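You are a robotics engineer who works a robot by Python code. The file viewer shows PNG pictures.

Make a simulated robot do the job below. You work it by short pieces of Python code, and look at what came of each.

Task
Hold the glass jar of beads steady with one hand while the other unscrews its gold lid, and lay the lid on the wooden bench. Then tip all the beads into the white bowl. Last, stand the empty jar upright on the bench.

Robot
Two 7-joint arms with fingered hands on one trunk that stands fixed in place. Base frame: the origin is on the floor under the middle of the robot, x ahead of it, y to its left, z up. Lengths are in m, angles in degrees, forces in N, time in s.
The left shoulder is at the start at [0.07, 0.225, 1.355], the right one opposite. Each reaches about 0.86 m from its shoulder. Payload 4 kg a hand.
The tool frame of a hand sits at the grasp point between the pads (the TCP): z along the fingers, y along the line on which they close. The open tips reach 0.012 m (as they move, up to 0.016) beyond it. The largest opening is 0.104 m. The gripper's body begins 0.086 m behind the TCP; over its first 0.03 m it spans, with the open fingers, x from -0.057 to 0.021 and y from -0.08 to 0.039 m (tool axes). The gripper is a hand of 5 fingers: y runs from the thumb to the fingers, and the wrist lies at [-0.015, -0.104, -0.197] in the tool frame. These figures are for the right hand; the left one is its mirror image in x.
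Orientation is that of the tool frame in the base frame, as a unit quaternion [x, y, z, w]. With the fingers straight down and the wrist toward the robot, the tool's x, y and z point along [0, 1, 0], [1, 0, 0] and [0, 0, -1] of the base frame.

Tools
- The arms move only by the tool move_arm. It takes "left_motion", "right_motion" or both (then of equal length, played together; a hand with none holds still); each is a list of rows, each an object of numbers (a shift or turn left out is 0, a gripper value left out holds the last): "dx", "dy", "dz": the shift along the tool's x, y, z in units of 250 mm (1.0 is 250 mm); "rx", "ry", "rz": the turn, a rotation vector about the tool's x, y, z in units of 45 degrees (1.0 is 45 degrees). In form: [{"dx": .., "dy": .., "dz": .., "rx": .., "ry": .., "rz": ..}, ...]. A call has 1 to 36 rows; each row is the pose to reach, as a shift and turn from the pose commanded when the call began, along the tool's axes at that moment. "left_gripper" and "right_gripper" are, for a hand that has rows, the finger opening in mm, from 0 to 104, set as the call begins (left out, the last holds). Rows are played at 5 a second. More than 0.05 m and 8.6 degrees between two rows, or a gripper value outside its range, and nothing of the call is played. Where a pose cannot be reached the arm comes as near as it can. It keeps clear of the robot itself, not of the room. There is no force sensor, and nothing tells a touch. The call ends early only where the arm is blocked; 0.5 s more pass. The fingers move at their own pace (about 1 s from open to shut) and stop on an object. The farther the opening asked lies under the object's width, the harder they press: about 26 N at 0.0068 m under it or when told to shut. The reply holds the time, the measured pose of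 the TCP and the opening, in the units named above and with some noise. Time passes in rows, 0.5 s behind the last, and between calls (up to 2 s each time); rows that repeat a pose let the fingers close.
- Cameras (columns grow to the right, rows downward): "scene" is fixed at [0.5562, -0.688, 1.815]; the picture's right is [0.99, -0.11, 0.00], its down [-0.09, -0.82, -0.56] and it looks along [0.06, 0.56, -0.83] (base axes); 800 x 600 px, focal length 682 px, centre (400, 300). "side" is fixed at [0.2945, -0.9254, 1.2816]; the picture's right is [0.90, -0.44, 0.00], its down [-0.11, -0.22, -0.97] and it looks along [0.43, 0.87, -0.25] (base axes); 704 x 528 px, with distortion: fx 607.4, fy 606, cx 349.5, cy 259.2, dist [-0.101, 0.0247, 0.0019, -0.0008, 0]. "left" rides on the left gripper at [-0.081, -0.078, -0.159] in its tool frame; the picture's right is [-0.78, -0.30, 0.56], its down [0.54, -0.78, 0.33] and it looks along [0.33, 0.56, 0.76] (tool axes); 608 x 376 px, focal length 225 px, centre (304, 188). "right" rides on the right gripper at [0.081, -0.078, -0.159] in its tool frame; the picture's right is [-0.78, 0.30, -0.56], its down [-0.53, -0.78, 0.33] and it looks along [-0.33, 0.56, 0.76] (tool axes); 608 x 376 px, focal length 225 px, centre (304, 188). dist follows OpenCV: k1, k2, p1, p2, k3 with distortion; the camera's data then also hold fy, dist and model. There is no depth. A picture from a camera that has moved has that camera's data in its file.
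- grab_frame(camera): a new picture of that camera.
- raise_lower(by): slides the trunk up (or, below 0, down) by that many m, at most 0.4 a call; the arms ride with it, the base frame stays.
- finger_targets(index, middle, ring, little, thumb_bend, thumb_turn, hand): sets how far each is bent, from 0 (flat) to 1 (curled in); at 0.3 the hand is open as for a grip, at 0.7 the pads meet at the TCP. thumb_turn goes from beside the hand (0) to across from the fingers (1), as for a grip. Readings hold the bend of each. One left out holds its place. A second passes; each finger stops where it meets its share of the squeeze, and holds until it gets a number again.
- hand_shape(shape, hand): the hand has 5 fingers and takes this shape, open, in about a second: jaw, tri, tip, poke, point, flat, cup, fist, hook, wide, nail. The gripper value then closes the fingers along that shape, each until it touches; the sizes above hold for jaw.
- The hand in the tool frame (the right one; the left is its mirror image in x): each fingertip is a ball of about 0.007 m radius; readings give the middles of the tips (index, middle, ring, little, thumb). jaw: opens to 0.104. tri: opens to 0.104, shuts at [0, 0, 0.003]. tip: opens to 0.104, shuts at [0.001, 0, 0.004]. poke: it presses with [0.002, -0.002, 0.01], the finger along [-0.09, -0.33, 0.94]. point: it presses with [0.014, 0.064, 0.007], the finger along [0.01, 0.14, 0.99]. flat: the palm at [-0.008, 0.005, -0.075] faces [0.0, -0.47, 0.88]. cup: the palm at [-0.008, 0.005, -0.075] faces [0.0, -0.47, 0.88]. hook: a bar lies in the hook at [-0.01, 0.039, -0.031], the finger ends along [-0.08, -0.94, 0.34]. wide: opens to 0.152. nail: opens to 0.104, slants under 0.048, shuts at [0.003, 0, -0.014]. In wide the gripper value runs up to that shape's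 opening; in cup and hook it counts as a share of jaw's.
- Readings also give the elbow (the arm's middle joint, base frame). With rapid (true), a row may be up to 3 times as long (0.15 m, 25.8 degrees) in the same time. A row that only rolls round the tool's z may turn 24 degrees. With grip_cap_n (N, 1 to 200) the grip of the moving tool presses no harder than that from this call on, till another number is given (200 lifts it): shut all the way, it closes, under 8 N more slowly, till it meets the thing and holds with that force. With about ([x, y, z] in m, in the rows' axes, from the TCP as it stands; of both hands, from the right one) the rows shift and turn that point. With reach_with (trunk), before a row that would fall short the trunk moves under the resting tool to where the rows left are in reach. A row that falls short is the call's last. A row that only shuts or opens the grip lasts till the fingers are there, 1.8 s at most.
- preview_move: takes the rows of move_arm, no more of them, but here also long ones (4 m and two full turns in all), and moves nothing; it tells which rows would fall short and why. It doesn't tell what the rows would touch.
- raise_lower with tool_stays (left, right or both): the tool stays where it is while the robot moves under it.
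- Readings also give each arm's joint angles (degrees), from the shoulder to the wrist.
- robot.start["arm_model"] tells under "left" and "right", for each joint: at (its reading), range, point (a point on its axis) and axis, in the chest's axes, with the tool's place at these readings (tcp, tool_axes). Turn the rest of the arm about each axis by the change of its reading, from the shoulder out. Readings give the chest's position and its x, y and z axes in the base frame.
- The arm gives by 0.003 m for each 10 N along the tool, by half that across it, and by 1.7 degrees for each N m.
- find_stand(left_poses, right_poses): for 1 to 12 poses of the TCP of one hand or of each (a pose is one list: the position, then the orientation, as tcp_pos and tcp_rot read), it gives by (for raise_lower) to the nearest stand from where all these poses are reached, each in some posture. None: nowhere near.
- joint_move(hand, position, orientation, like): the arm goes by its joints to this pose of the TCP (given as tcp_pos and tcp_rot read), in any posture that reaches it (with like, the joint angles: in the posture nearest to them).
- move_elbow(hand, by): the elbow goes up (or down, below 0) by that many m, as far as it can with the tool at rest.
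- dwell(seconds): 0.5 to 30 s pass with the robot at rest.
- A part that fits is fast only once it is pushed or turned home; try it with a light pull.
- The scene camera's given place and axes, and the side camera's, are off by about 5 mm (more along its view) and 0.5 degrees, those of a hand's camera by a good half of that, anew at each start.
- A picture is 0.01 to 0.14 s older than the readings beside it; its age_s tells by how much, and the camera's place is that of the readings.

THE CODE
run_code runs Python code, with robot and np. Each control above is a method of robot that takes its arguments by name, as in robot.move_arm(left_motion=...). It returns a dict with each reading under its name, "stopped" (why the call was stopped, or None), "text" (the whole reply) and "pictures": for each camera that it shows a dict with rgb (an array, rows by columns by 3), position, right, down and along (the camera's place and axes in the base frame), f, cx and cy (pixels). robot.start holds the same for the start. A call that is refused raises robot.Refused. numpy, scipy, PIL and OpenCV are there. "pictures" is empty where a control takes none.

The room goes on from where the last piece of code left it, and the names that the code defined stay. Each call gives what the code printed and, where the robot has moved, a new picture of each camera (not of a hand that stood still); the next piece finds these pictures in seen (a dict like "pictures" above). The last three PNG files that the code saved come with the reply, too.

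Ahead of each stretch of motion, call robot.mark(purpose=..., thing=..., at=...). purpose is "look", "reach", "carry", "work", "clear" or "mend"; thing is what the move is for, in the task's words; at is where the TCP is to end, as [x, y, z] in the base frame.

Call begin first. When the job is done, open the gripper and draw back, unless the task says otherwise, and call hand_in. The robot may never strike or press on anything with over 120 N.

Request:
begin()

```text
The code runs in /workdir/runs/start0.
clock: 0.0
left_tcp_pos: [0.5035, 0.1274, 1.2028]
left_tcp_rot: [0.706, 0.708, -0.001, 0.0]
left_finger_gap: 0.1036
left_shape: jaw
left_bend: [0.3, 0.3, 0.3, 0.3, 0.3, 0.97]
left_fingertips: [[-0.0056, 0.058, 0.0024], [0.0111, 0.0583, 0.0033], [0.0283, 0.0596, -0.0004], [0.0428, 0.0576, -0.0188], [-0.0006, -0.0589, 0.0016]]
left_joint angles: [63.4, 34.6, -49.9, 122.7, 44.6, -108.2, 61.8]
left_elbow: [0.3269, 0.3995, 1.2427]
right_tcp_pos: [0.4182, -0.2871, 1.2931]
right_tcp_rot: [0.707, 0.707, 0.0, 0.0]
right_finger_gap: 0.1033
right_shape: jaw
right_bend: [0.3, 0.3, 0.3, 0.3, 0.3, 0.97]
right_fingertips: [[0.0064, 0.0584, 0.0025], [-0.0113, 0.0587, 0.0042], [-0.0276, 0.0591, -0.0007], [-0.0431, 0.057, -0.0189], [0.0005, -0.0594, 0.0021]]
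right_joint angles: [-5.5, 112.2, 27.0, 133.7, -90.1, 66.2, -123.4]
right_elbow: [0.1021, -0.5268, 1.4868]
trunk travel left (down, up): [-0.85, 0.09]
chest position: [0.0003, 0.0007, 1.3552]
chest axes: [[1.0, 0.0004, -0.0002], [-0.0004, 1.0, 0.0001], [0.0002, -0.0001, 1.0]]
at 0 s; pictures: scene, right, left, side
```

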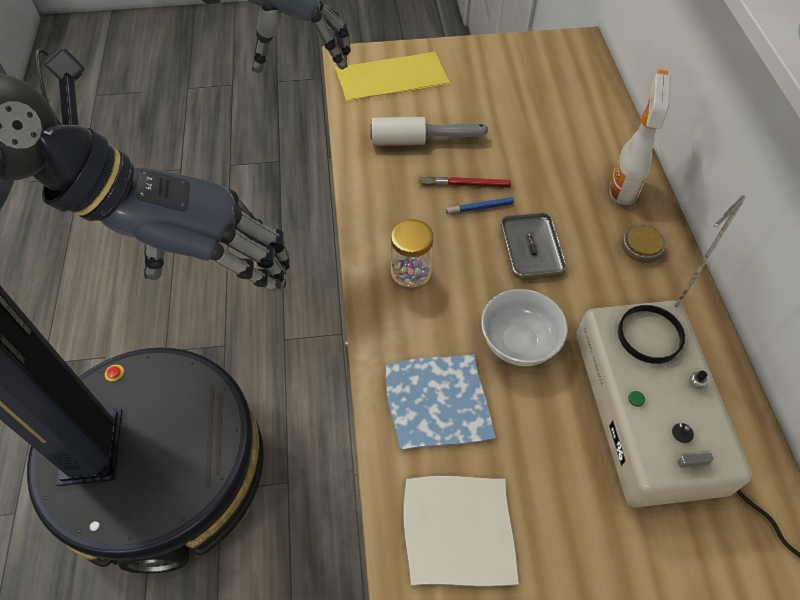

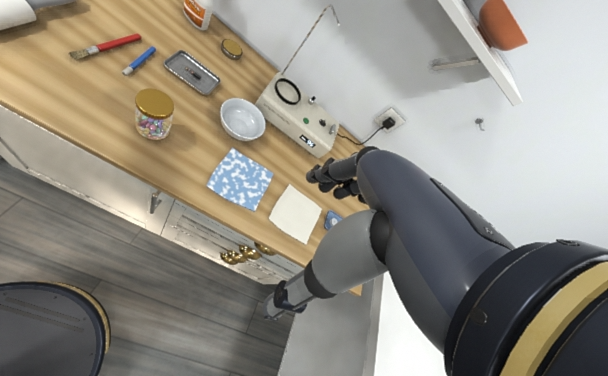

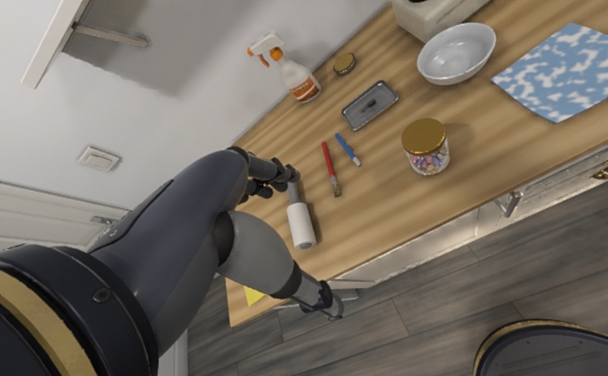

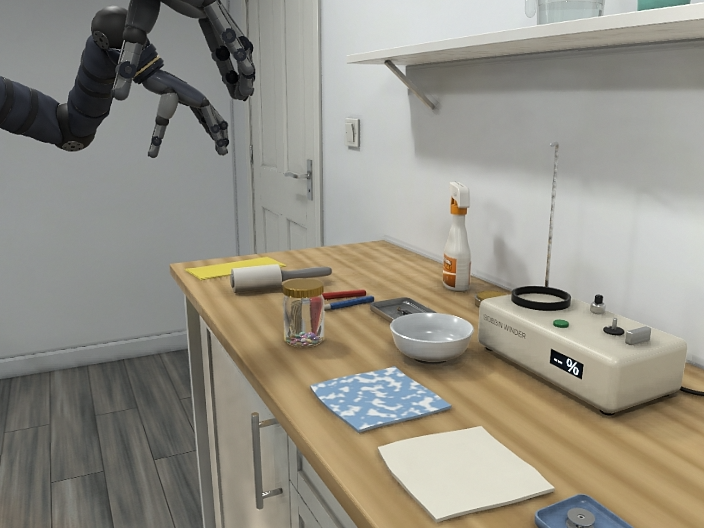

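```python
import pprint
s=robot.start
for k,v in s.items():
    if k not in('pictures','text'): print(k, v if k!='arm_model' else pprint.pformat(v,width=200))
for k,p in s['pictures'].items():
    print(k,{a:(b if a!='rgb' else b.shape) for a,b in p.items()})
from PIL import Image
def crop(p,box,sc,name):
    im=Image.fromarray(p['rgb']).crop(box); im=im.resize((im.width*sc,im.height*sc),Image.BICUBIC); im.save(name)
P0=s['pictures']
crop(P0['scene'],(370,200,590,380),5,'a.png')
crop(P0['side'],(265,260,485,380),5,'b.png')
```

```text
stopped None
clock 0.0
left_tcp_pos [0.5035, 0.1274, 1.2028]
left_tcp_rot [0.706, 0.708, -0.001, 0.0]
left_finger_gap 0.1036
left_shape jaw
left_bend [0.3, 0.3, 0.3, 0.3, 0.3, 0.97]
left_fingertips [[-0.0056, 0.058, 0.0024], [0.0111, 0.0583, 0.0033], [0.0283, 0.0596, -0.0004], [0.0428, 0.0576, -0.0188], [-0.0006, -0.0589, 0.0016]]
left_joint angles [63.4, 34.6, -49.9, 122.7, 44.6, -108.2, 61.8]
left_elbow [0.3269, 0.3995, 1.2427]
right_tcp_pos [0.4182, -0.2871, 1.2931]
right_tcp_rot [0.707, 0.707, 0.0, 0.0]
right_finger_gap 0.1033
right_shape jaw
right_bend [0.3, 0.3, 0.3, 0.3, 0.3, 0.97]
right_fingertips [[0.0064, 0.0584, 0.0025], [-0.0113, 0.0587, 0.0042], [-0.0276, 0.0591, -0.0007], [-0.0431, 0.057, -0.0189], [0.0005, -0.0594, 0.0021]]
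right_joint angles [-5.5, 112.2, 27.0, 133.7, -90.1, 66.2, -123.4]
right_elbow [0.1021, -0.5268, 1.4868]
trunk travel left (down, up) [-0.85, 0.09]
chest position [0.0003, 0.0007, 1.3552]
chest axes [[1.0, 0.0004, -0.0002], [-0.0004, 1.0, 0.0001], [0.0002, -0.0001, 1.0]]
arm_model {'left': {'at': [63.4, 34.6, -49.94, 122.71, 44.64, -108.18, 61.77],
          'axis': [[0.0, -1.0, 0.0001],
                   [0.4476, 0.0001, 0.8942],
                   [-0.7361, -0.5679, 0.3685],
                   [-0.0158, -0.5298, -0.848],
                   [-0.1716, 0.8369, -0.5197],
                   [-0.7034, -0.4734, -0.5302],
                   [-0.6018, -0.0002, 0.7986]],
          'point': [[0.0698, 0.1551, 0.0001],
                    [0.0698, 0.2251, 0.0001],
                    [0.1427, 0.2813, -0.0364],
                    [0.3262, 0.3999, -0.1139],
                    [0.3629, 0.3196, -0.0644],
                    [0.3991, 0.1432, 0.0451],
                    [0.4322, 0.1432, 0.0012]],
          'range': [[-66.0, 170.0], [-23.0, 147.0], [-147.0, 147.0], [2.0, 144.0], [-164.0, 164.0], [-115.0, 115.0], [-172.0, 172.0]],
          'slides': [False, False, False, False, False, False, False],
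          'tcp': [0.5036, 0.1282, -0.1521],
          'tool_axes': [[-0.0006, 1.0, -0.0001], [1.0, 0.0006, 0.0], [0.0, -0.0001, -1.0]]},
 'right': {'at': [-5.45, 112.17, 26.96, 133.73, -90.05, 66.16, -123.38],
           'axis': [[0.0, -1.0, 0.0001], [-0.9955, 0.0, 0.0949], [0.0358, -0.926, 0.3758], [-0.3729, 0.3365, 0.8647], [0.6453, 0.7637, -0.0189], [-0.6664, 0.5506, -0.5028], [0.6025, 0.0005, -0.7981]],
           'point': [[0.0698, -0.1549, 0.0001],
                     [0.0698, -0.2249, 0.0001],
                     [0.0733, -0.3166, 0.0373],
                     [0.1001, -0.5271, 0.1308],
                     [0.1775, -0.4623, 0.1389],
                     [0.3135, -0.3013, 0.1349],
                     [0.3467, -0.3013, 0.0911]],
           'range': [[-66.0, 170.0], [-23.0, 147.0], [-147.0, 147.0], [2.0, 144.0], [-164.0, 164.0], [-115.0, 115.0], [-172.0, 172.0]],
           'slides': [False, False, False, False, False, False, False],
           'tcp': [0.4181, -0.2862, -0.0622],
           'tool_axes': [[0.0, 1.0, 0.0006], [1.0, 0.0, 0.0009], [0.0009, 0.0006, -1.0]]}}
scene {'position': array([ 0.5562, -0.688 ,  1.815 ]), 'right': array([ 0.9941, -0.1085,  0.    ]), 'down': array([-0.0898, -0.8224, -0.5618]), 'along': array([ 0.061 ,  0.5585, -0.8273]), 'f': 682.2, 'cx': 400.0, 'cy': 300.0, 'age_s': 0.071, 'rgb': (600, 800, 3)}
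right {'position': array([ 0.341 , -0.2049,  1.451 ]), 'right': array([ 0.2953, -0.777 ,  0.5558]), 'down': array([-0.7758, -0.5346, -0.3351]), 'along': array([ 0.5575, -0.3323, -0.7607]), 'f': 225.3, 'cx': 304.0, 'cy': 188.0, 'age_s': 0.045, 'rgb': (376, 608, 3)}
left {'position': array([0.426 , 0.0476, 1.3627]), 'right': array([-0.2956, -0.7761, -0.5571]), 'down': array([-0.7773,  0.5344, -0.3322]), 'along': array([ 0.5555,  0.3348, -0.7612]), 'f': 225.3, 'cx': 304.0, 'cy': 188.0, 'age_s': 0.02, 'rgb': (376, 608, 3)}
side {'position': array([ 0.2945, -0.9254,  1.2816]), 'right': array([ 0.8968, -0.4424,  0.    ]), 'down': array([-0.1089, -0.2207, -0.9693]), 'along': array([ 0.4288,  0.8692, -0.246 ]), 'f': 607.4, 'cx': 349.5, 'cy': 259.2, 'fy': 606.0, 'dist': array([-0.101 ,  0.0247,  0.0019, -0.0008,  0.    ]), 'model': 'radial', 'age_s': 0.088, 'rgb': (528, 704, 3)}
at 0 s; pictures: a.png, b.png
```

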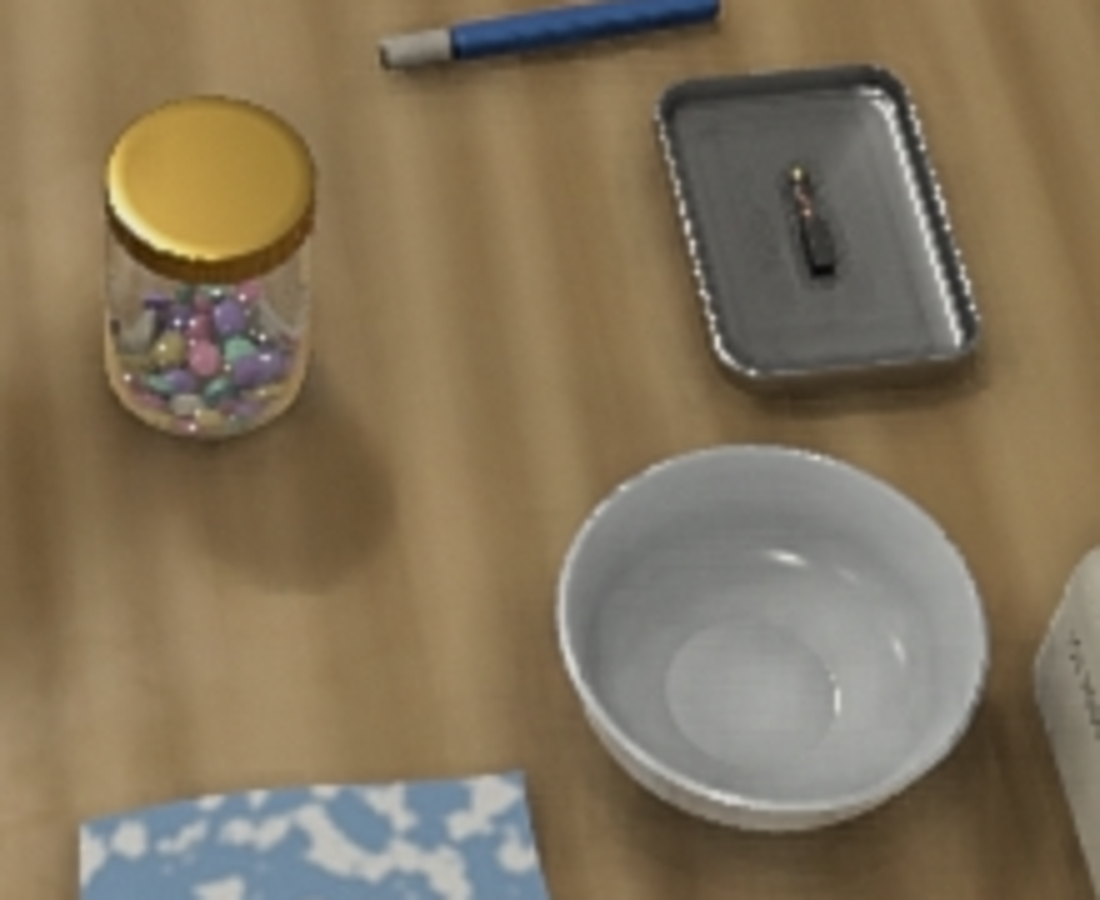

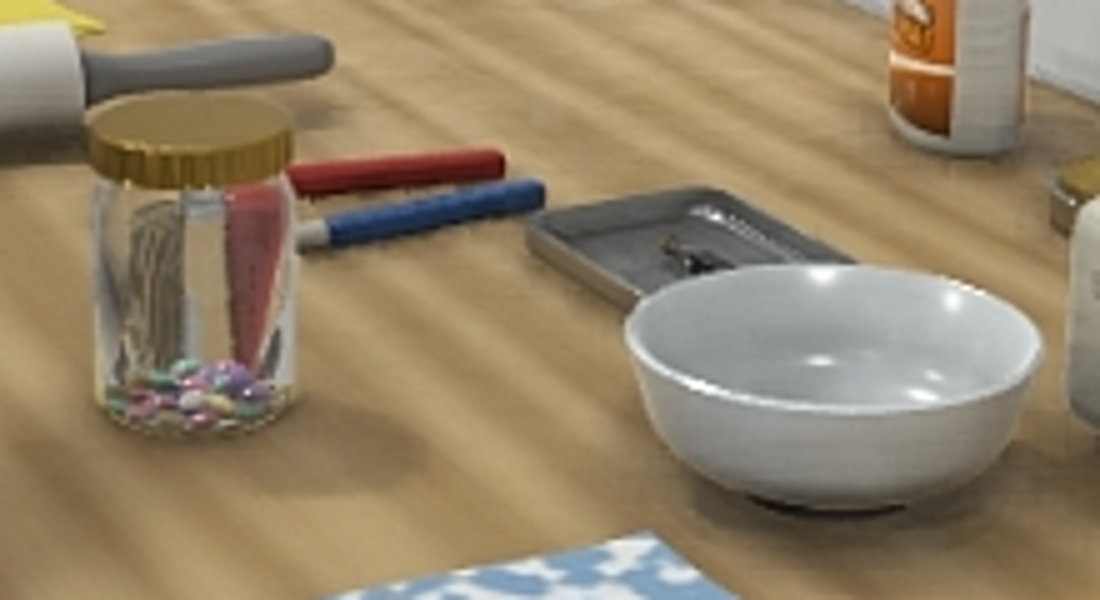

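```python
import cv2
from scipy.spatial.transform import Rotation as Rot, Slerp
from scipy.optimize import least_squares
np.set_printoptions(precision=4,suppress=True,linewidth=160)
def ray(p,u,v):
    fy=p.get('fy',p['f'])
    if 'dist' in p:
        K=np.array([[p['f'],0,p['cx']],[0,fy,p['cy']],[0,0,1]])
        x,y=cv2.undistortPoints(np.array([[[u,v]]],float),K,np.array(p['dist']))[0,0]
    else: x,y=(u-p['cx'])/p['f'],(v-p['cy'])/fy
    d=np.array(p['along'])+x*np.array(p['right'])+y*np.array(p['down'])
    return np.array(p['position']),d/np.linalg.norm(d)
def proj(p,X):
    X=np.atleast_2d(X)-p['position']
    z=X@p['along'];x=X@p['right']/z;y=X@p['down']/z
    if 'dist' in p:
        k1,k2,p1,p2,k3=p['dist'];r2=x*x+y*y;g=1+k1*r2+k2*r2*r2+k3*r2**3
        x,y=x*g+2*p1*x*y+p2*(r2+2*x*x),y*g+p1*(r2+2*y*y)+2*p2*x*y
    return np.c_[p['cx']+p['f']*x,p['cy']+p.get('fy',p['f'])*y]
def tri(obs):
    A=np.zeros((3,3));b=np.zeros(3)
    rs=[ray(*o) for o in obs]
    for o,d in rs:
        M=np.eye(3)-np.outer(d,d);A+=M;b+=M@o
    X=np.linalg.solve(A,b)
    return X,[round(float(np.linalg.norm(np.cross(X-o,d))),4) for o,d in rs]
def onz(p,u,v,z):
    o,d=ray(p,u,v);return o+d*(z-o[2])/d[2]
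sc,sd,cl,cr=P0['scene'],P0['side'],P0['left'],P0['right']
print('lid',tri([(sc,370+211/5,200+177/5),(sd,265+191/5,260+122/5)]))
print('lid',tri([(sc,370+211/5,200+177/5),(sd,265+191/5,260+122/5),(cl,424,134),(cr,154,102)]))
print('bowl',tri([(sc,370+774/5,200+627/5),(sd,265+834/5,260+338/5)]))
print('blue cloth', tri([(sc,474.5,354.5),(sd,395,366.5)]),tri([(sc,495,438),(sd,452.5,407)]),tri([(sc,401,449),(sd,360,431)]),tri([(sc,386,364.5),(sd,310,386)]))
print('white', tri([(sc,505.5,479),(sd,481,426.5)]),tri([(sc,518,584),(sd,554,489)]),tri([(sc,411,584),(sd,437,520)]),tri([(sc,406,478),(sd,378,447)]))
crop(cl,(380,10,520,190),6,'a.png')
crop(cr,(115,70,275,150),7,'b.png')
crop(sc,(300,20,800,600),2,'c.png')
```

```text
lid (array([ 0.6524, -0.0159,  0.9918]), [0.0041, 0.0041])
lid (array([ 0.6465, -0.0267,  0.9959]), [0.0079, 0.0057, 0.0035, 0.0061])
bowl (array([ 0.8075, -0.1682,  0.9405]), [0.0058, 0.0058])
blue cloth (array([ 0.7317, -0.1845,  0.8953]), [0.0055, 0.0055]) (array([ 0.7394, -0.322 ,  0.89  ]), [0.0068, 0.0068]) (array([ 0.6018, -0.3218,  0.8891]), [0.0047, 0.0047]) (array([ 0.593 , -0.1839,  0.892 ]), [0.0038, 0.0038])
white (array([ 0.7416, -0.3827,  0.8904]), [0.0056, 0.0056]) (array([ 0.7316, -0.5204,  0.8871]), [0.0067, 0.0067]) (array([ 0.5946, -0.5033,  0.8848]), [0.0048, 0.0048]) (array([ 0.6039, -0.3649,  0.8894]), [0.0046, 0.0046])
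at 0 s; pictures: a.png, b.png, c.png
```

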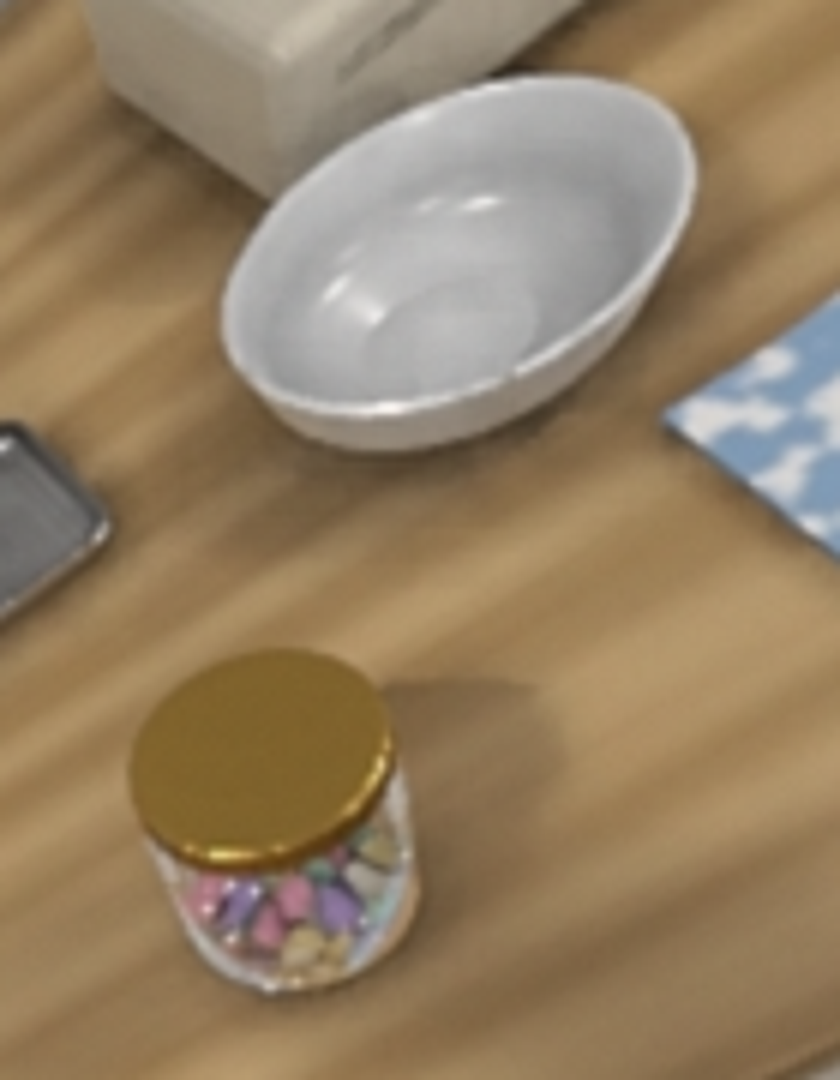

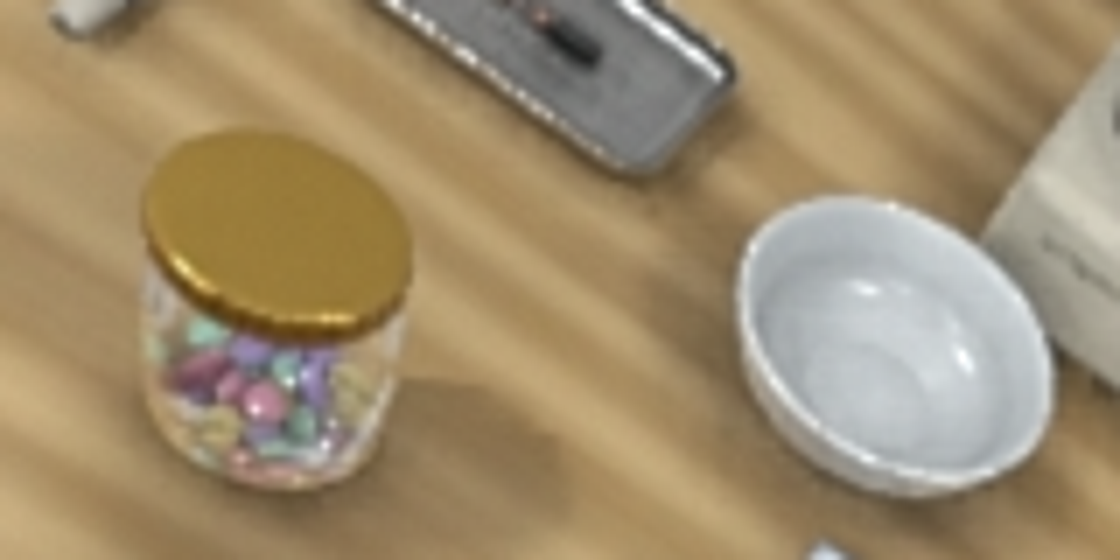

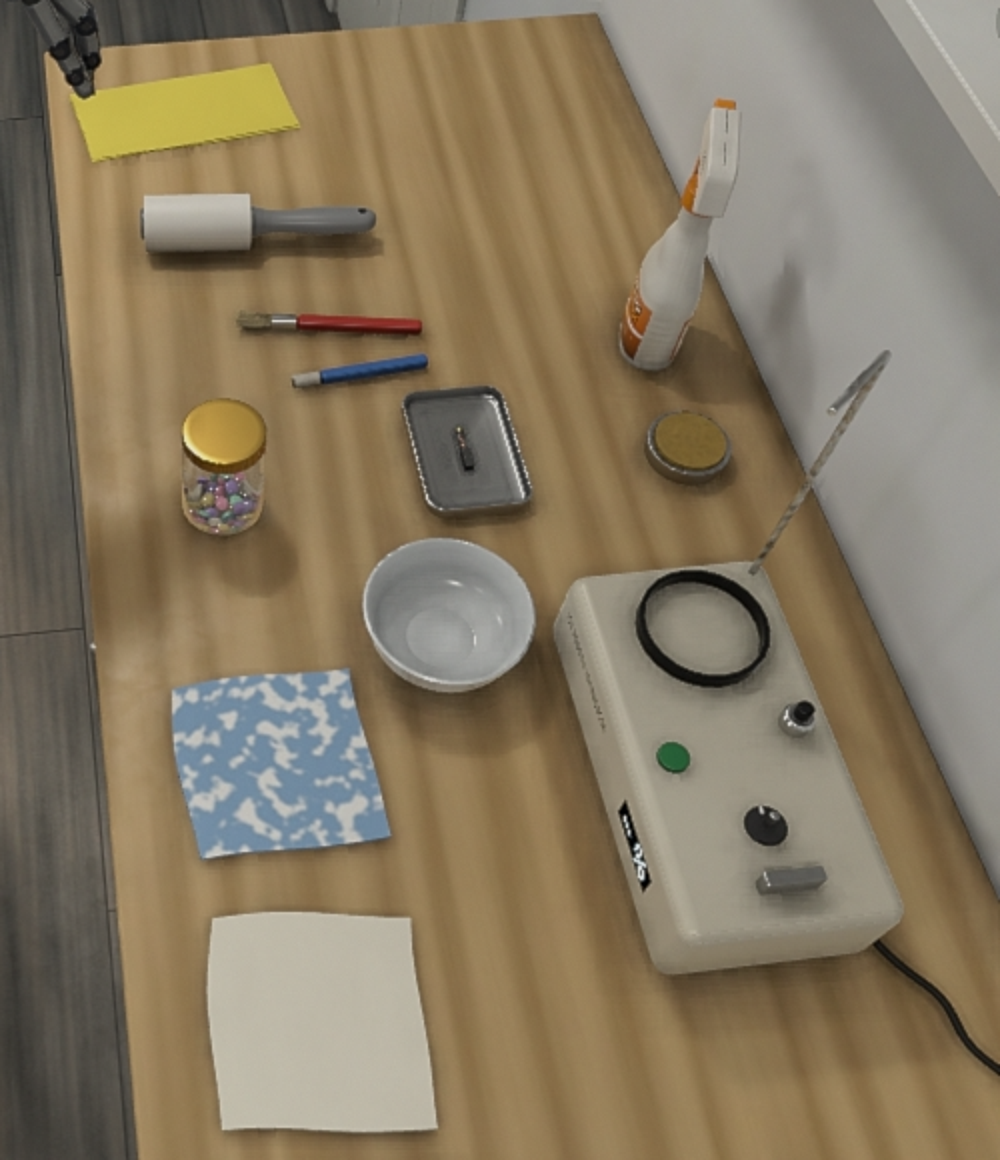

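```python
crop(cr,(50,0,370,260),4,'a.png')
crop(cl,(270,0,608,260),4,'b.png')
crop(sd,(160,230,704,528),3,'c.png')
```

```text
at 0 s; pictures: a.png, b.png, c.png
```

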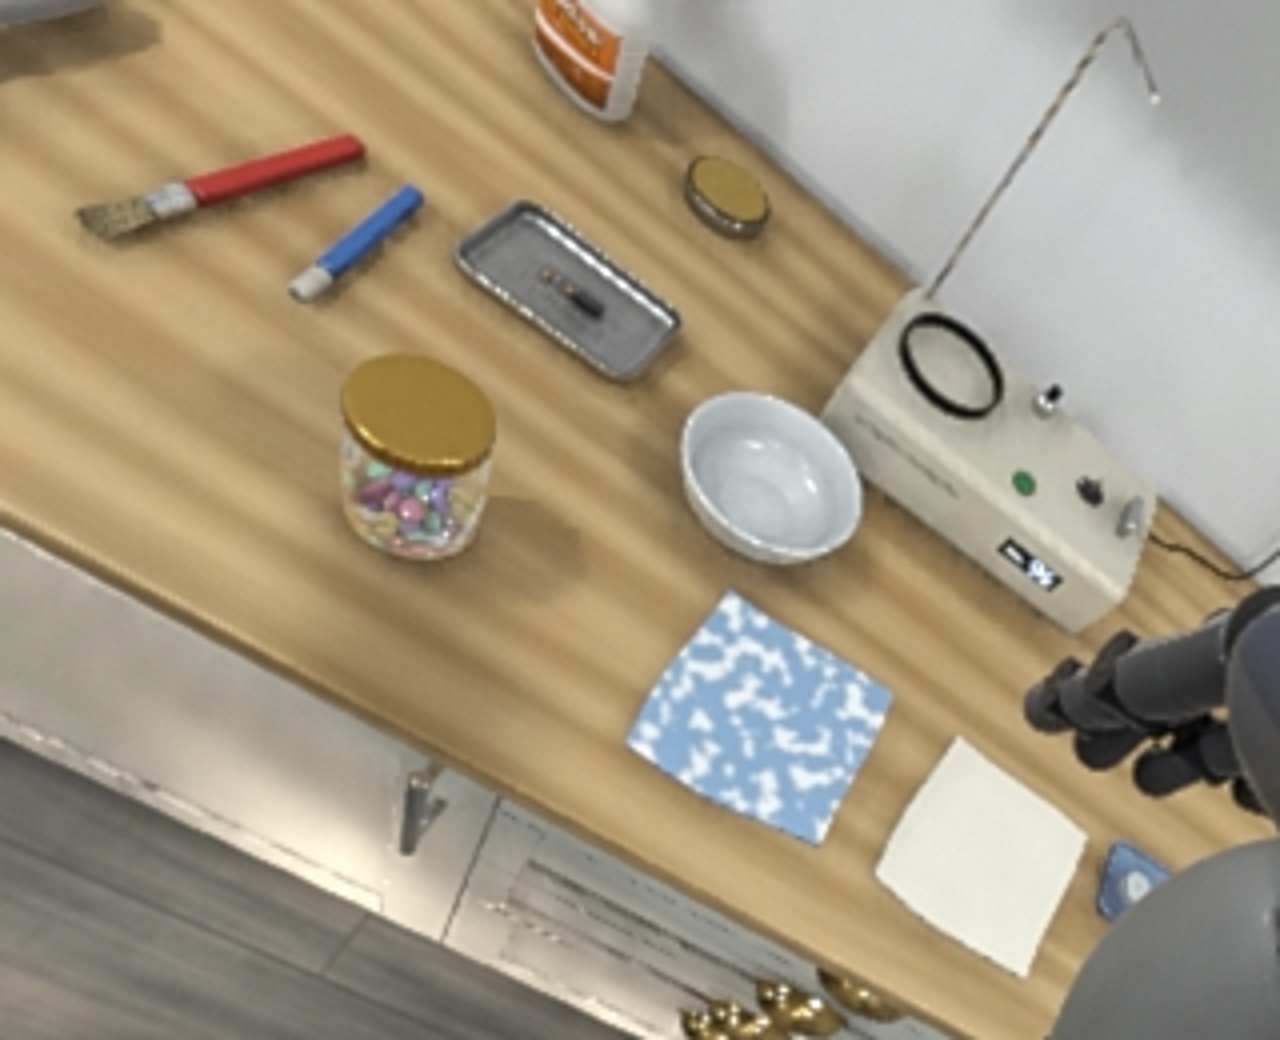

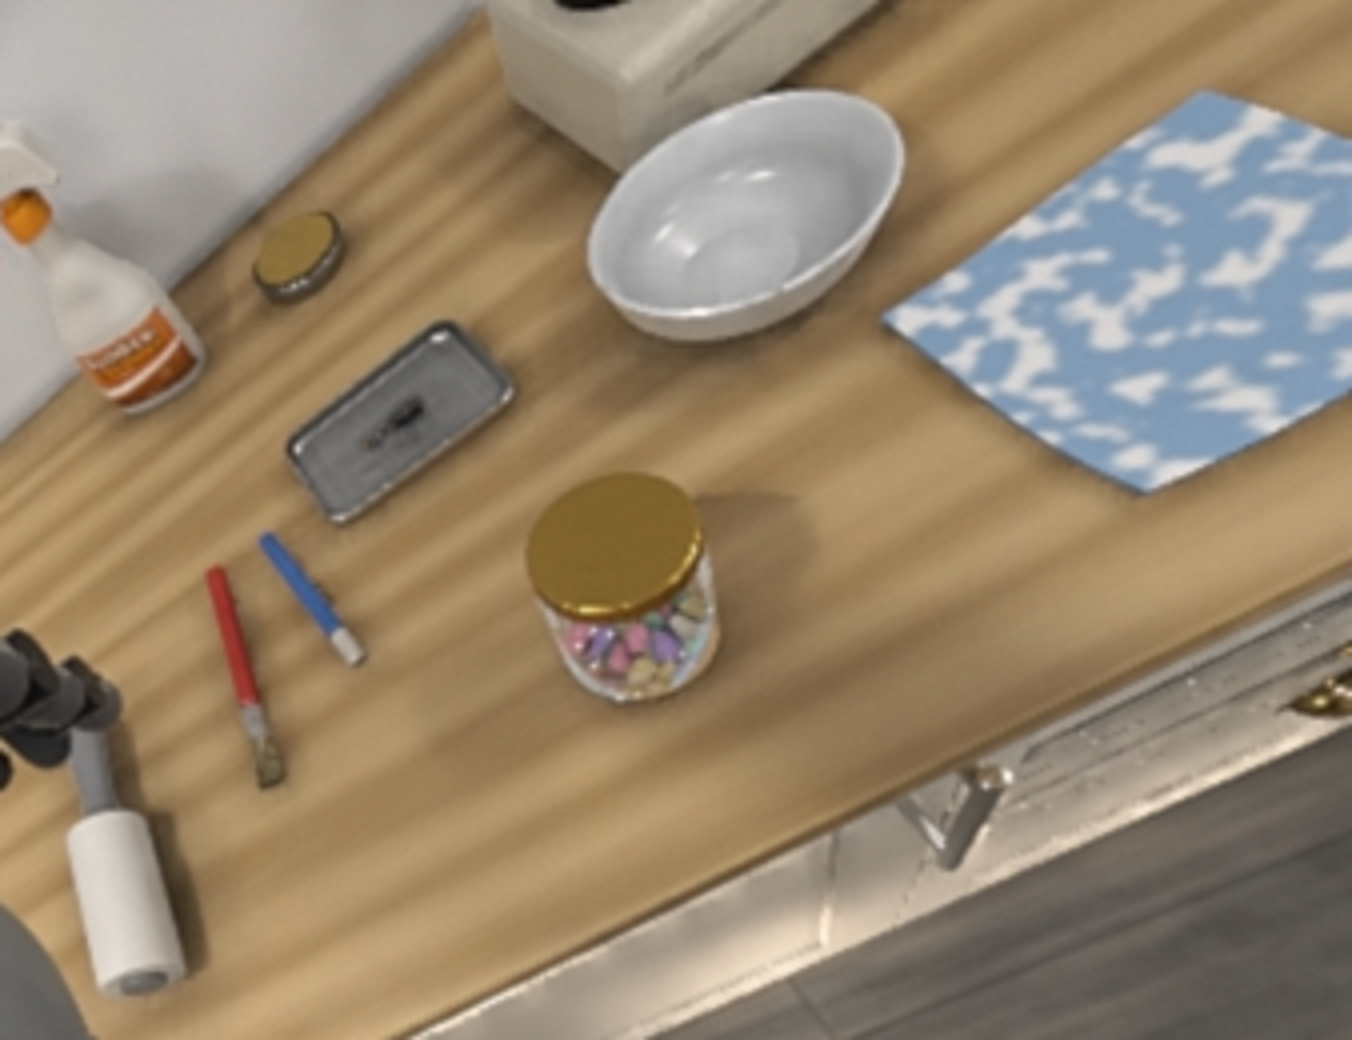

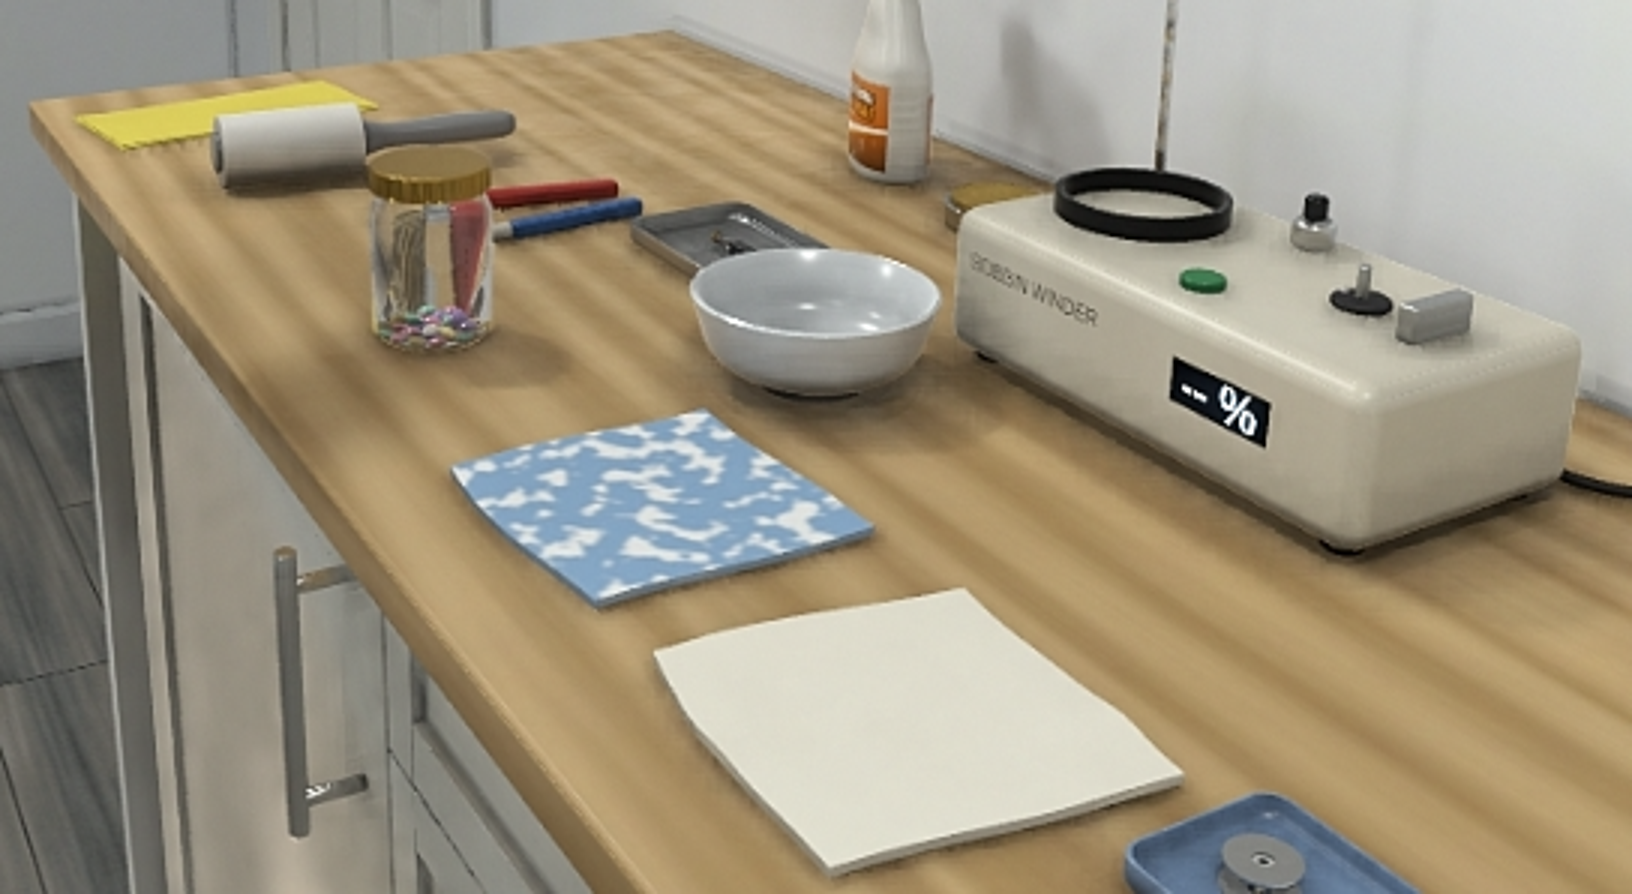

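```python
SC=lambda u,v:('sc',300+u/2,20+v/2)
CR=lambda u,v:('cr',50+u/4,v/4)
CL=lambda u,v:('cl',270+u/4,v/4)
SD=lambda u,v:('sd',160+u/3,230+v/3)
feat={
'b1':[SC(348,669),CR(731,592),CL(884,318),SD(705,409)],
'b2':[SC(390,835),CR(894,693),CL(1207,90),SD(874,525)],
'b3':[SC(202,857),CR(820,843),SD(598,601)],
'b4':[SC(171,688),CR(627,742),CL(1146,492),SD(451,467)],
'w1':[SC(410,918),CR(959,737),SD(964,588)],
'w2':[SC(437,1128),CR(1088,838),SD(1184,774)],
'w3':[SC(222,1128),CR(1025,976),SD(833,868)],
'w4':[SC(212,918),CR(876,873),SD(654,652)],
'green':[SC(673,756),CR(1023,482),SD(1203,277)],
'lid':[SC(224,430.5),CR(419,410),CL(616,541),SD(429,162)],
'tin':[SC(691,440),CR(729,190),CL(296,247)],
'redend':[SC(421,326),CR(361,146),CL(215,569),SD(616,188)],
'blueend':[SC(427,361),CR(418,194),CL(267,537),SD(640,206)],
'bluej':[SC(321,377),CR(324,273),CL(336,631)],
'redj':[SC(298,322),CR(190,194),CL(249,704)],
'ring':[SC(703,624),CR(952,361),SD(1144,195)],
'knob':[SC(804,709),CR(1054,390),SD(1317,197)],
'y1':[SC(92,159),SD(120,146)],
'y2':[SC(299,125),SD(378,105)],
'y3':[SC(270,64),SD(328,80)],
'corner':[SC(45,50),SD(29,103)],
'corner2':[SC(597,14),SD(672,31)],
}
cams={'sc':sc,'sd':sd,'cl':cl,'cr':cr}
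names=list(cams)
def adj(p,x):
    q=dict(p);R=Rot.from_rotvec(x[3:6]).as_matrix()
    q['position']=np.array(p['position'])+x[:3]
    for k in('right','down','along'):q[k]=R@np.array(p[k])
    return q
def ba(feat,cams,off=0.0):
    names=list(cams);fn=list(feat)
    X0=np.array([tri([(cams[c],u,v) for c,u,v in feat[f]])[0] for f in fn])
    def res(x):
        cs={n:adj(cams[n],x[6*i:6*i+6]) for i,n in enumerate(names)}
        X=x[6*len(names):].reshape(-1,3);r=[]
        for i,f in enumerate(fn):
            for c,u,v in feat[f]: r+=list((proj(cs[c],X[i])[0]-[u+off,v+off])/0.5)
        for i,n in enumerate(names):
            k=1 if n in('sc','sd') else 0.55
            r+=list(x[6*i:6*i+3]/(0.004*k))+list(x[6*i+3:6*i+6]/np.radians(0.4*k))
        zs=np.array([X[fn.index(f)][2] for f in ['b1','b2','b3','b4','w1','w2','w3','w4']])
        r+=list((zs-zs.mean())/0.001)
        return np.array(r)
    o=least_squares(res,np.r_[np.zeros(6*len(names)),X0.ravel()],loss='soft_l1')
    x=o.x
    return {n:adj(cams[n],x[6*i:6*i+6]) for i,n in enumerate(names)},dict(zip(fn,x[6*len(names):].reshape(-1,3))),o
C,X,o=ba(feat,cams)
print(o.cost,np.abs(o.fun).max())
for i,n in enumerate(names):print(n,o.x[6*i:6*i+3],np.degrees(o.x[6*i+3:6*i+6]))
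for f in X:print(f,X[f])
CORR={n:o.x[6*i:6*i+6] for i,n in enumerate(names)}
```

```text
23.777412757775338 3.9418967663456215
sc [-0.0073 -0.0042  0.0046] [-0.5935  0.0363 -0.4054]
sd [ 0.004   0.0074 -0.0013] [-0.1046  0.3894  0.3366]
cl [ 0.0004  0.0001 -0.0017] [-0.0118  0.2352  0.0292]
cr [-0.0002 -0.0003  0.0008] [ 0.0753 -0.0893  0.02  ]
b1 [ 0.7215 -0.198   0.8991]
b2 [ 0.7274 -0.335   0.8991]
b3 [ 0.5924 -0.3357  0.8983]
b4 [ 0.585  -0.199   0.8987]
w1 [ 0.7292 -0.3959  0.8987]
w2 [ 0.7189 -0.532   0.8986]
w3 [ 0.5843 -0.5165  0.8986]
w4 [ 0.594  -0.3802  0.8988]
green [ 0.9118 -0.3332  0.9813]
lid [ 0.6442 -0.0282  0.992 ]
tin [ 1.0471 -0.0197  0.9113]
redend [0.8502 0.1456 0.8992]
blueend [0.8472 0.1051 0.898 ]
bluej [0.7498 0.0971 0.8986]
redj [0.7399 0.1651 0.9   ]
ring [ 0.9624 -0.2382  0.987 ]
knob [ 1.0002 -0.3192  1.0035]
y1 [0.5674 0.4123 0.8963]
y2 [0.784  0.441  0.8952]
y3 [0.7698 0.542  0.8954]
corner [0.5303 0.6026 0.8895]
corner2 [1.1456 0.598  0.8882]
at 0 s; pictures: none, as the robot has not moved
```

```python
from PIL import ImageDraw
def circ(c,r,n=72,axis=None):
    t=np.linspace(0,2*np.pi,n);pts=np.c_[r*np.cos(t),r*np.sin(t),0*t]
    if axis is not None:
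        R=Rot.align_vectors([axis],[[0,0,1]])[0];pts=R.apply(pts)
    return pts+c
def overlay(p,curves,box,scl,pts=()):
    im=Image.fromarray(p['rgb']).crop(box);im=im.resize((im.width*scl,im.height*scl),Image.BICUBIC);d=ImageDraw.Draw(im)
    for cu in curves:
        uv=(proj(p,cu)-box[:2])*scl;d.line([tuple(a) for a in uv],fill=(255,0,0),width=1)
    for q in pts:
        u,v=(proj(p,q)[0]-box[:2])*scl;d.ellipse([u-3,v-3,u+3,v+3],outline=(0,255,0))
    return im
def around(p,Xc,w,h=None):
    h=h or w;u,v=proj(p,Xc)[0];return (int(u-w/2),int(v-h/2),int(u-w/2)+w,int(v-h/2)+h)
def sheet(ims,name,cols=2):
    w=max(i.width for i in ims);h=max(i.height for i in ims);rows=-(-len(ims)//cols)
    S=Image.new('RGB',(w*cols,h*rows))
    for k,i in enumerate(ims):S.paste(i,((k%cols)*w,(k//cols)*h))
    S.save(name)
J=np.array([0.6442,-0.0282])
cur=[circ([*J,0.992],0.032),circ([*J,0.978],0.032),circ([*J,0.895],0.033)]
sheet([overlay(C[n],cur,around(C[n],[*J,0.945],84),7) for n in C],'a.png')
# bowl rim
rim={'sc':[(370+u/5,200+v/5) for u,v in [(559,610),(620,485),(760,445),(900,492),(988,650),(920,770),(790,810),(640,750)]],
'sd':[(265+u/5,260+v/5) for u,v in [(625,330),(700,280),(830,264),(960,283),(1044,345),(970,398),(850,414),(700,390)]],
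'cl':[(380+u/6,10+v/6) for u,v in [(222,320),(300,180),(420,105),(560,74),(696,180),(620,305),(510,383),(360,416)]],
'cr':[(115+u/7,70+v/7) for u,v in [(736,295),(770,220),(850,196),(970,235),(1054,385),(1010,460),(930,480),(800,420)]]}
def fitc(rim,C,x0):
    def res(x):
        r=[]
        for n,ps in rim.items():
            uv=proj(C[n],circ(x[:3],x[3],1500))
            for q in ps:r.append(np.linalg.norm(uv-q,axis=1).min())
        return r
    o=least_squares(res,x0,diff_step=1e-3);return o.x,np.abs(o.fun).max()
B,e=fitc(rim,C,[0.8,-0.18,0.945,0.065]);print(B,e)
sheet([overlay(C[n],[circ(B[:3],B[3]),circ([*B[:2],0.895],0.03)],around(C[n],B[:3],110),5) for n in C],'b.png')
```

```text
[ 0.7983 -0.1785  0.9427  0.0646] 1.1523561058870737
at 0 s; pictures: a.png, b.png
```

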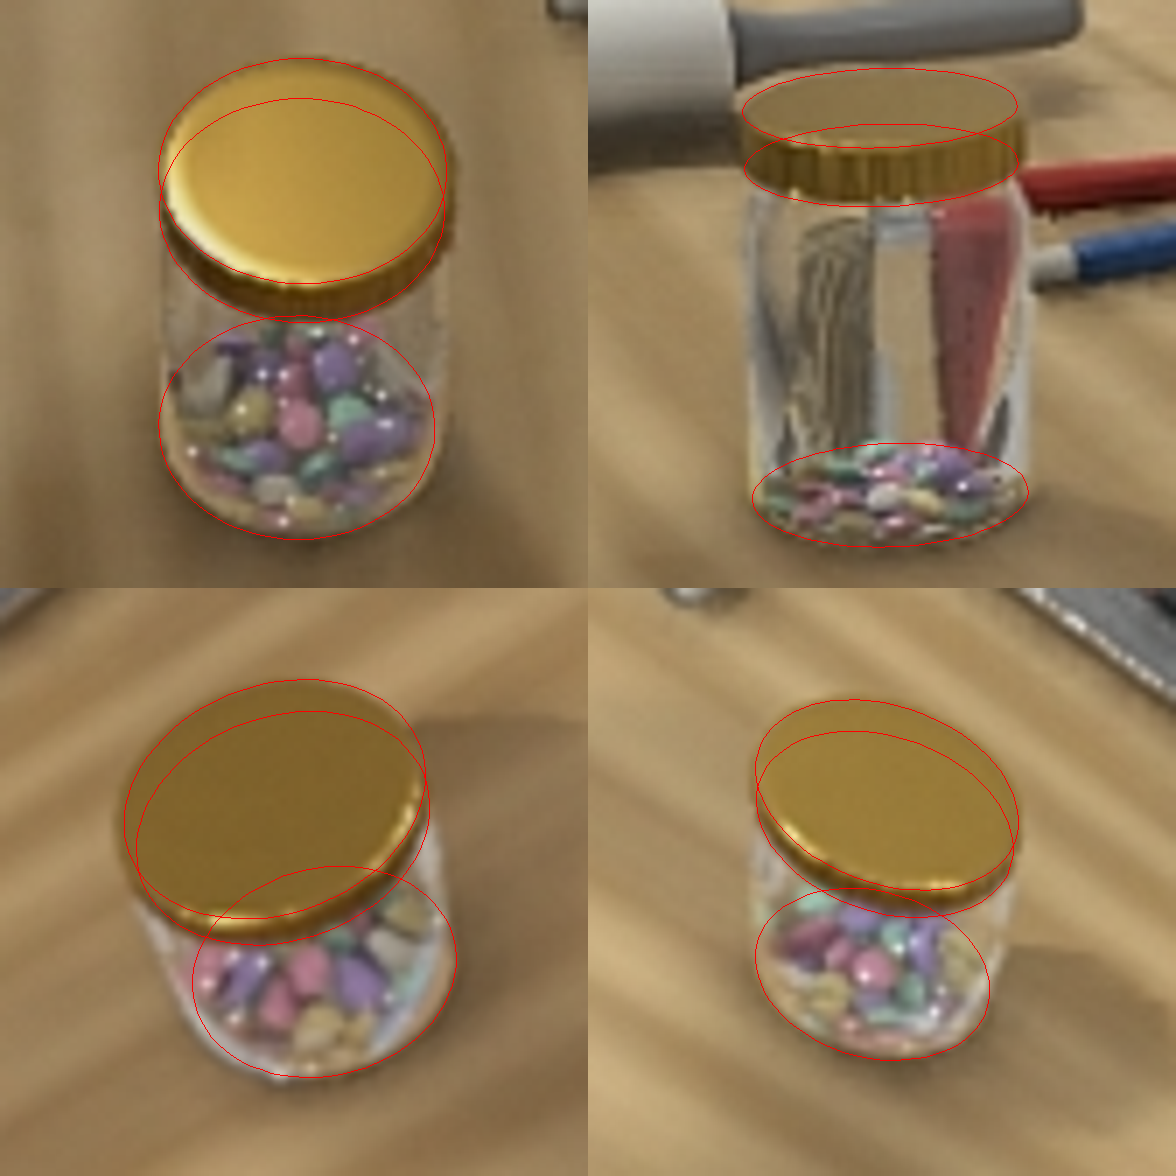

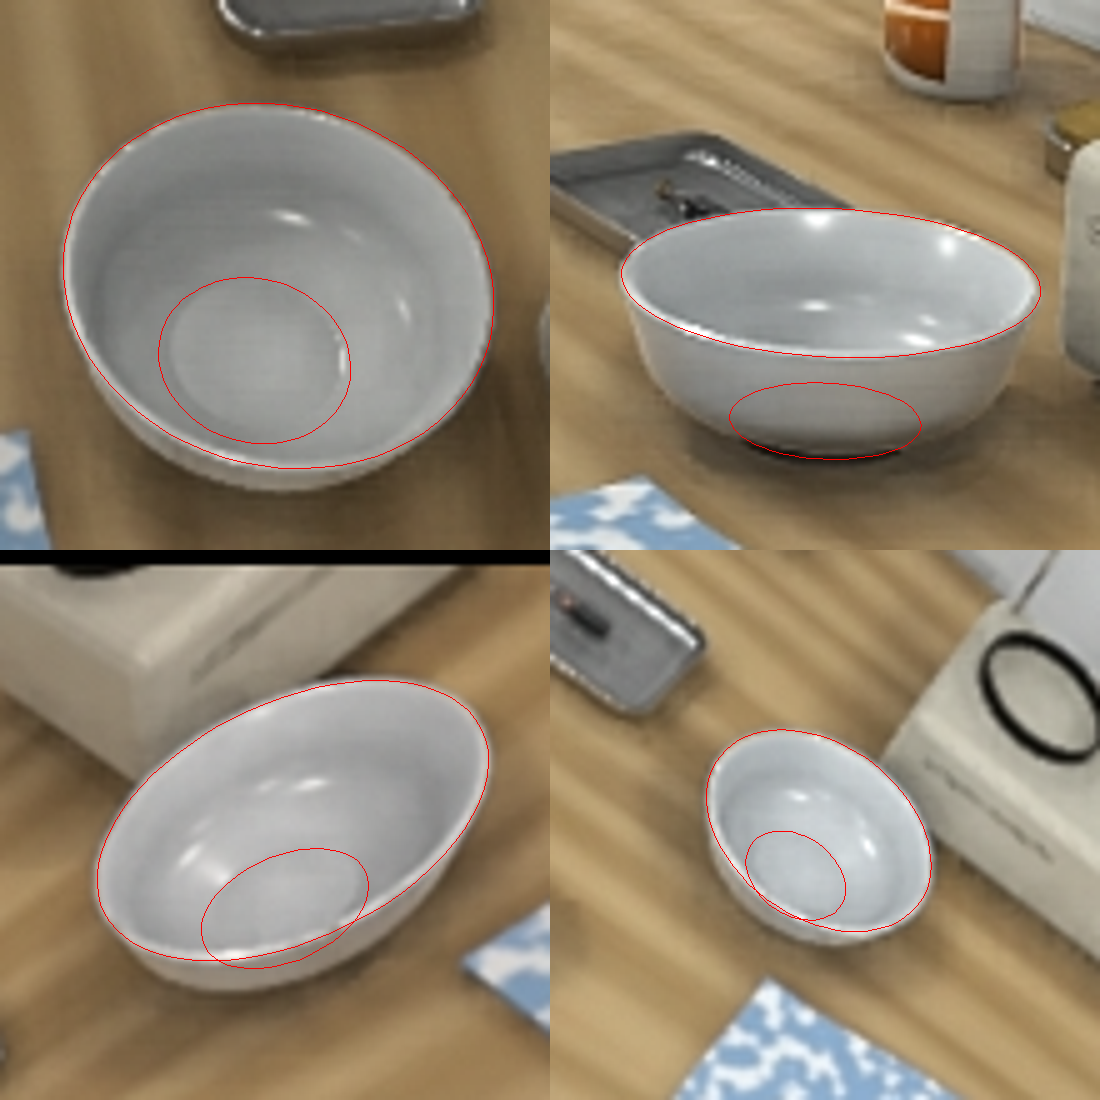

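```python
AM=s['arm_model']
def fk(h,q,full=False):
    m=AM[h];R=np.eye(3);t=np.zeros(3);pts=[];axs=[]
    for i in range(7):
        a=np.array(m['axis'][i]);a/=np.linalg.norm(a);p=np.array(m['point'][i])
        pts.append(R@p+t);axs.append(R@a)
        Ri=Rot.from_rotvec(a*np.radians(q[i]-m['at'][i])).as_matrix()
        t=R@(p-Ri@p)+t;R=R@Ri
    P=R@np.array(m['tcp'])+t;A=R@np.array(m['tool_axes']).T
    return (P,A,np.array(pts),np.array(axs)) if full else (P,A)
def ik(h,P,A,q0,cz,it=60):
    q=np.array(q0,float);rg=np.array(AM[h]['range']);P=np.array(P)-[0,0,cz];mid=rg.mean(1);hw=(rg[:,1]-rg[:,0])/2
    for k in range(it):
        p,a,pts,axs=fk(h,q,True)
        e=np.r_[P-p,0.25*Rot.from_matrix(A@a.T).as_rotvec()]
        if np.linalg.norm(e)<2e-4 and k>2:break
        Jm=np.r_[np.cross(axs,p-pts).T,0.25*axs.T]
        Ji=Jm.T@np.linalg.inv(Jm@Jm.T+2e-4*np.eye(6))
        u=(q-mid)/hw;g=-0.08*u**7
        dq=Ji@e+(np.eye(7)-np.linalg.pinv(Jm)@Jm)@g*(k<it-15)
        q=np.clip(q+np.degrees(np.clip(dq,-.2,.2)),rg[:,0]+1,rg[:,1]-1)
    p,a,pts,axs=fk(h,q,True)
    return q,np.linalg.norm(np.r_[P-p,0.25*Rot.from_matrix(A@a.T).as_rotvec()]),pts+[0,0,cz]
def side_R(h,th,al):
    th,al=np.radians([th,al])
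    z=np.array([np.cos(th)*np.cos(al),np.sin(th)*np.cos(al),-np.sin(al)])
    y=np.array([-np.sin(th),np.cos(th),0])*(1 if h=='left' else -1)
    return np.c_[np.cross(y,z),y,z]
def top_R(yaw):
    y=np.array([np.cos(np.radians(yaw)),np.sin(np.radians(yaw)),0]);z=np.array([0,0,-1.])
    return np.c_[np.cross(y,z),y,z]
def interp(P0_,A0,P1,A1,n):
    sl=Slerp([0,1],Rot.from_matrix([A0,A1]))
    return [(P0_+(P1-P0_)*t,sl(t).as_matrix()) for t in np.linspace(0,1,n+1)[1:]]
def track(h,path,q,cz,show=0):
    out=[]
    for i,(P,A) in enumerate(path):
        q,e,pts=ik(h,P,A,q,cz);out.append((q,e,pts))
        if show and (i%show==0 or i==len(path)-1):print(i,np.round(q),round(e,4),'elb',pts[3].round(2),'wr',pts[5].round(3))
    return out
J=np.array([0.6445,-0.028]);ZB=0.894
for h in('right','left'):
  for cz in(1.355,1.25,1.15):
    P,A=fk(h,AM[h]['at']);P=P+[0,0,cz];y0=20 if h=='right' else -25
    G=np.array([*J,0.993])
    q=track(h,interp(P,A,G,top_R(y0),10),AM[h]['at'],cz)[-1][0]
    r=[]
    for sg in(-1,1):
        o_=track(h,[(G,top_R(y0+sg*a)) for a in range(0,180,5)],q,cz)
        k=next((i for i,x in enumerate(o_) if x[1]>0.001),len(o_))-1
        r.append((y0+sg*5*k,np.round(o_[k][0])))
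    print(h,cz,np.round(q),r)
```

```text
right 1.355 [ -65.  146.   45.   90. -131.   30.  -91.] [(25, array([-65., 146.,  50.,  59., -46.,  89.,  16.])), (15, array([ -65.,  142.,  121.,   97.,  -44.,   45., -171.]))]
right 1.25 [ -65.  146.   55.   89. -110.   38. -114.] [(25, array([-65., 146.,  58.,  44., -46., 103.,  16.])), (15, array([ -65.,  146.,  136.,  124.,  -39.,  106., -171.]))]
right 1.15 [ -65.  146.   67.   87.  -99.   49. -128.] [(25, array([-65., 146.,  65.,  51., -49., 112.,  21.])), (15, array([ -65.,  146.,  141.,  111.,  -70.,   82., -171.]))]
left 1.355 [ 60.  11. -70.  69.  38. -59.  33.] [(-95, array([ 71.,  -6., -62.,  17.,  93., -72., -83.])), (60, array([ 66., -21., -66.,  26.,  16., -93., 106.]))]
left 1.25 [ 68.  12. -67.  76.  45. -70.  34.] [(-105, array([ 80.,  -7., -60.,  18.,  94., -85., -85.])), (70, array([  79.,  -21.,  -72.,   27.,   31., -106.,  111.]))]
left 1.15 [ 78.  12. -64.  77.  52. -79.  33.] [(-105, array([ 88.,  -6., -58.,  21.,  95., -92., -78.])), (70, array([  92.,  -20.,  -81.,   29.,   49., -111.,  110.]))]
at 0 s; pictures: none, as the robot has not moved
```

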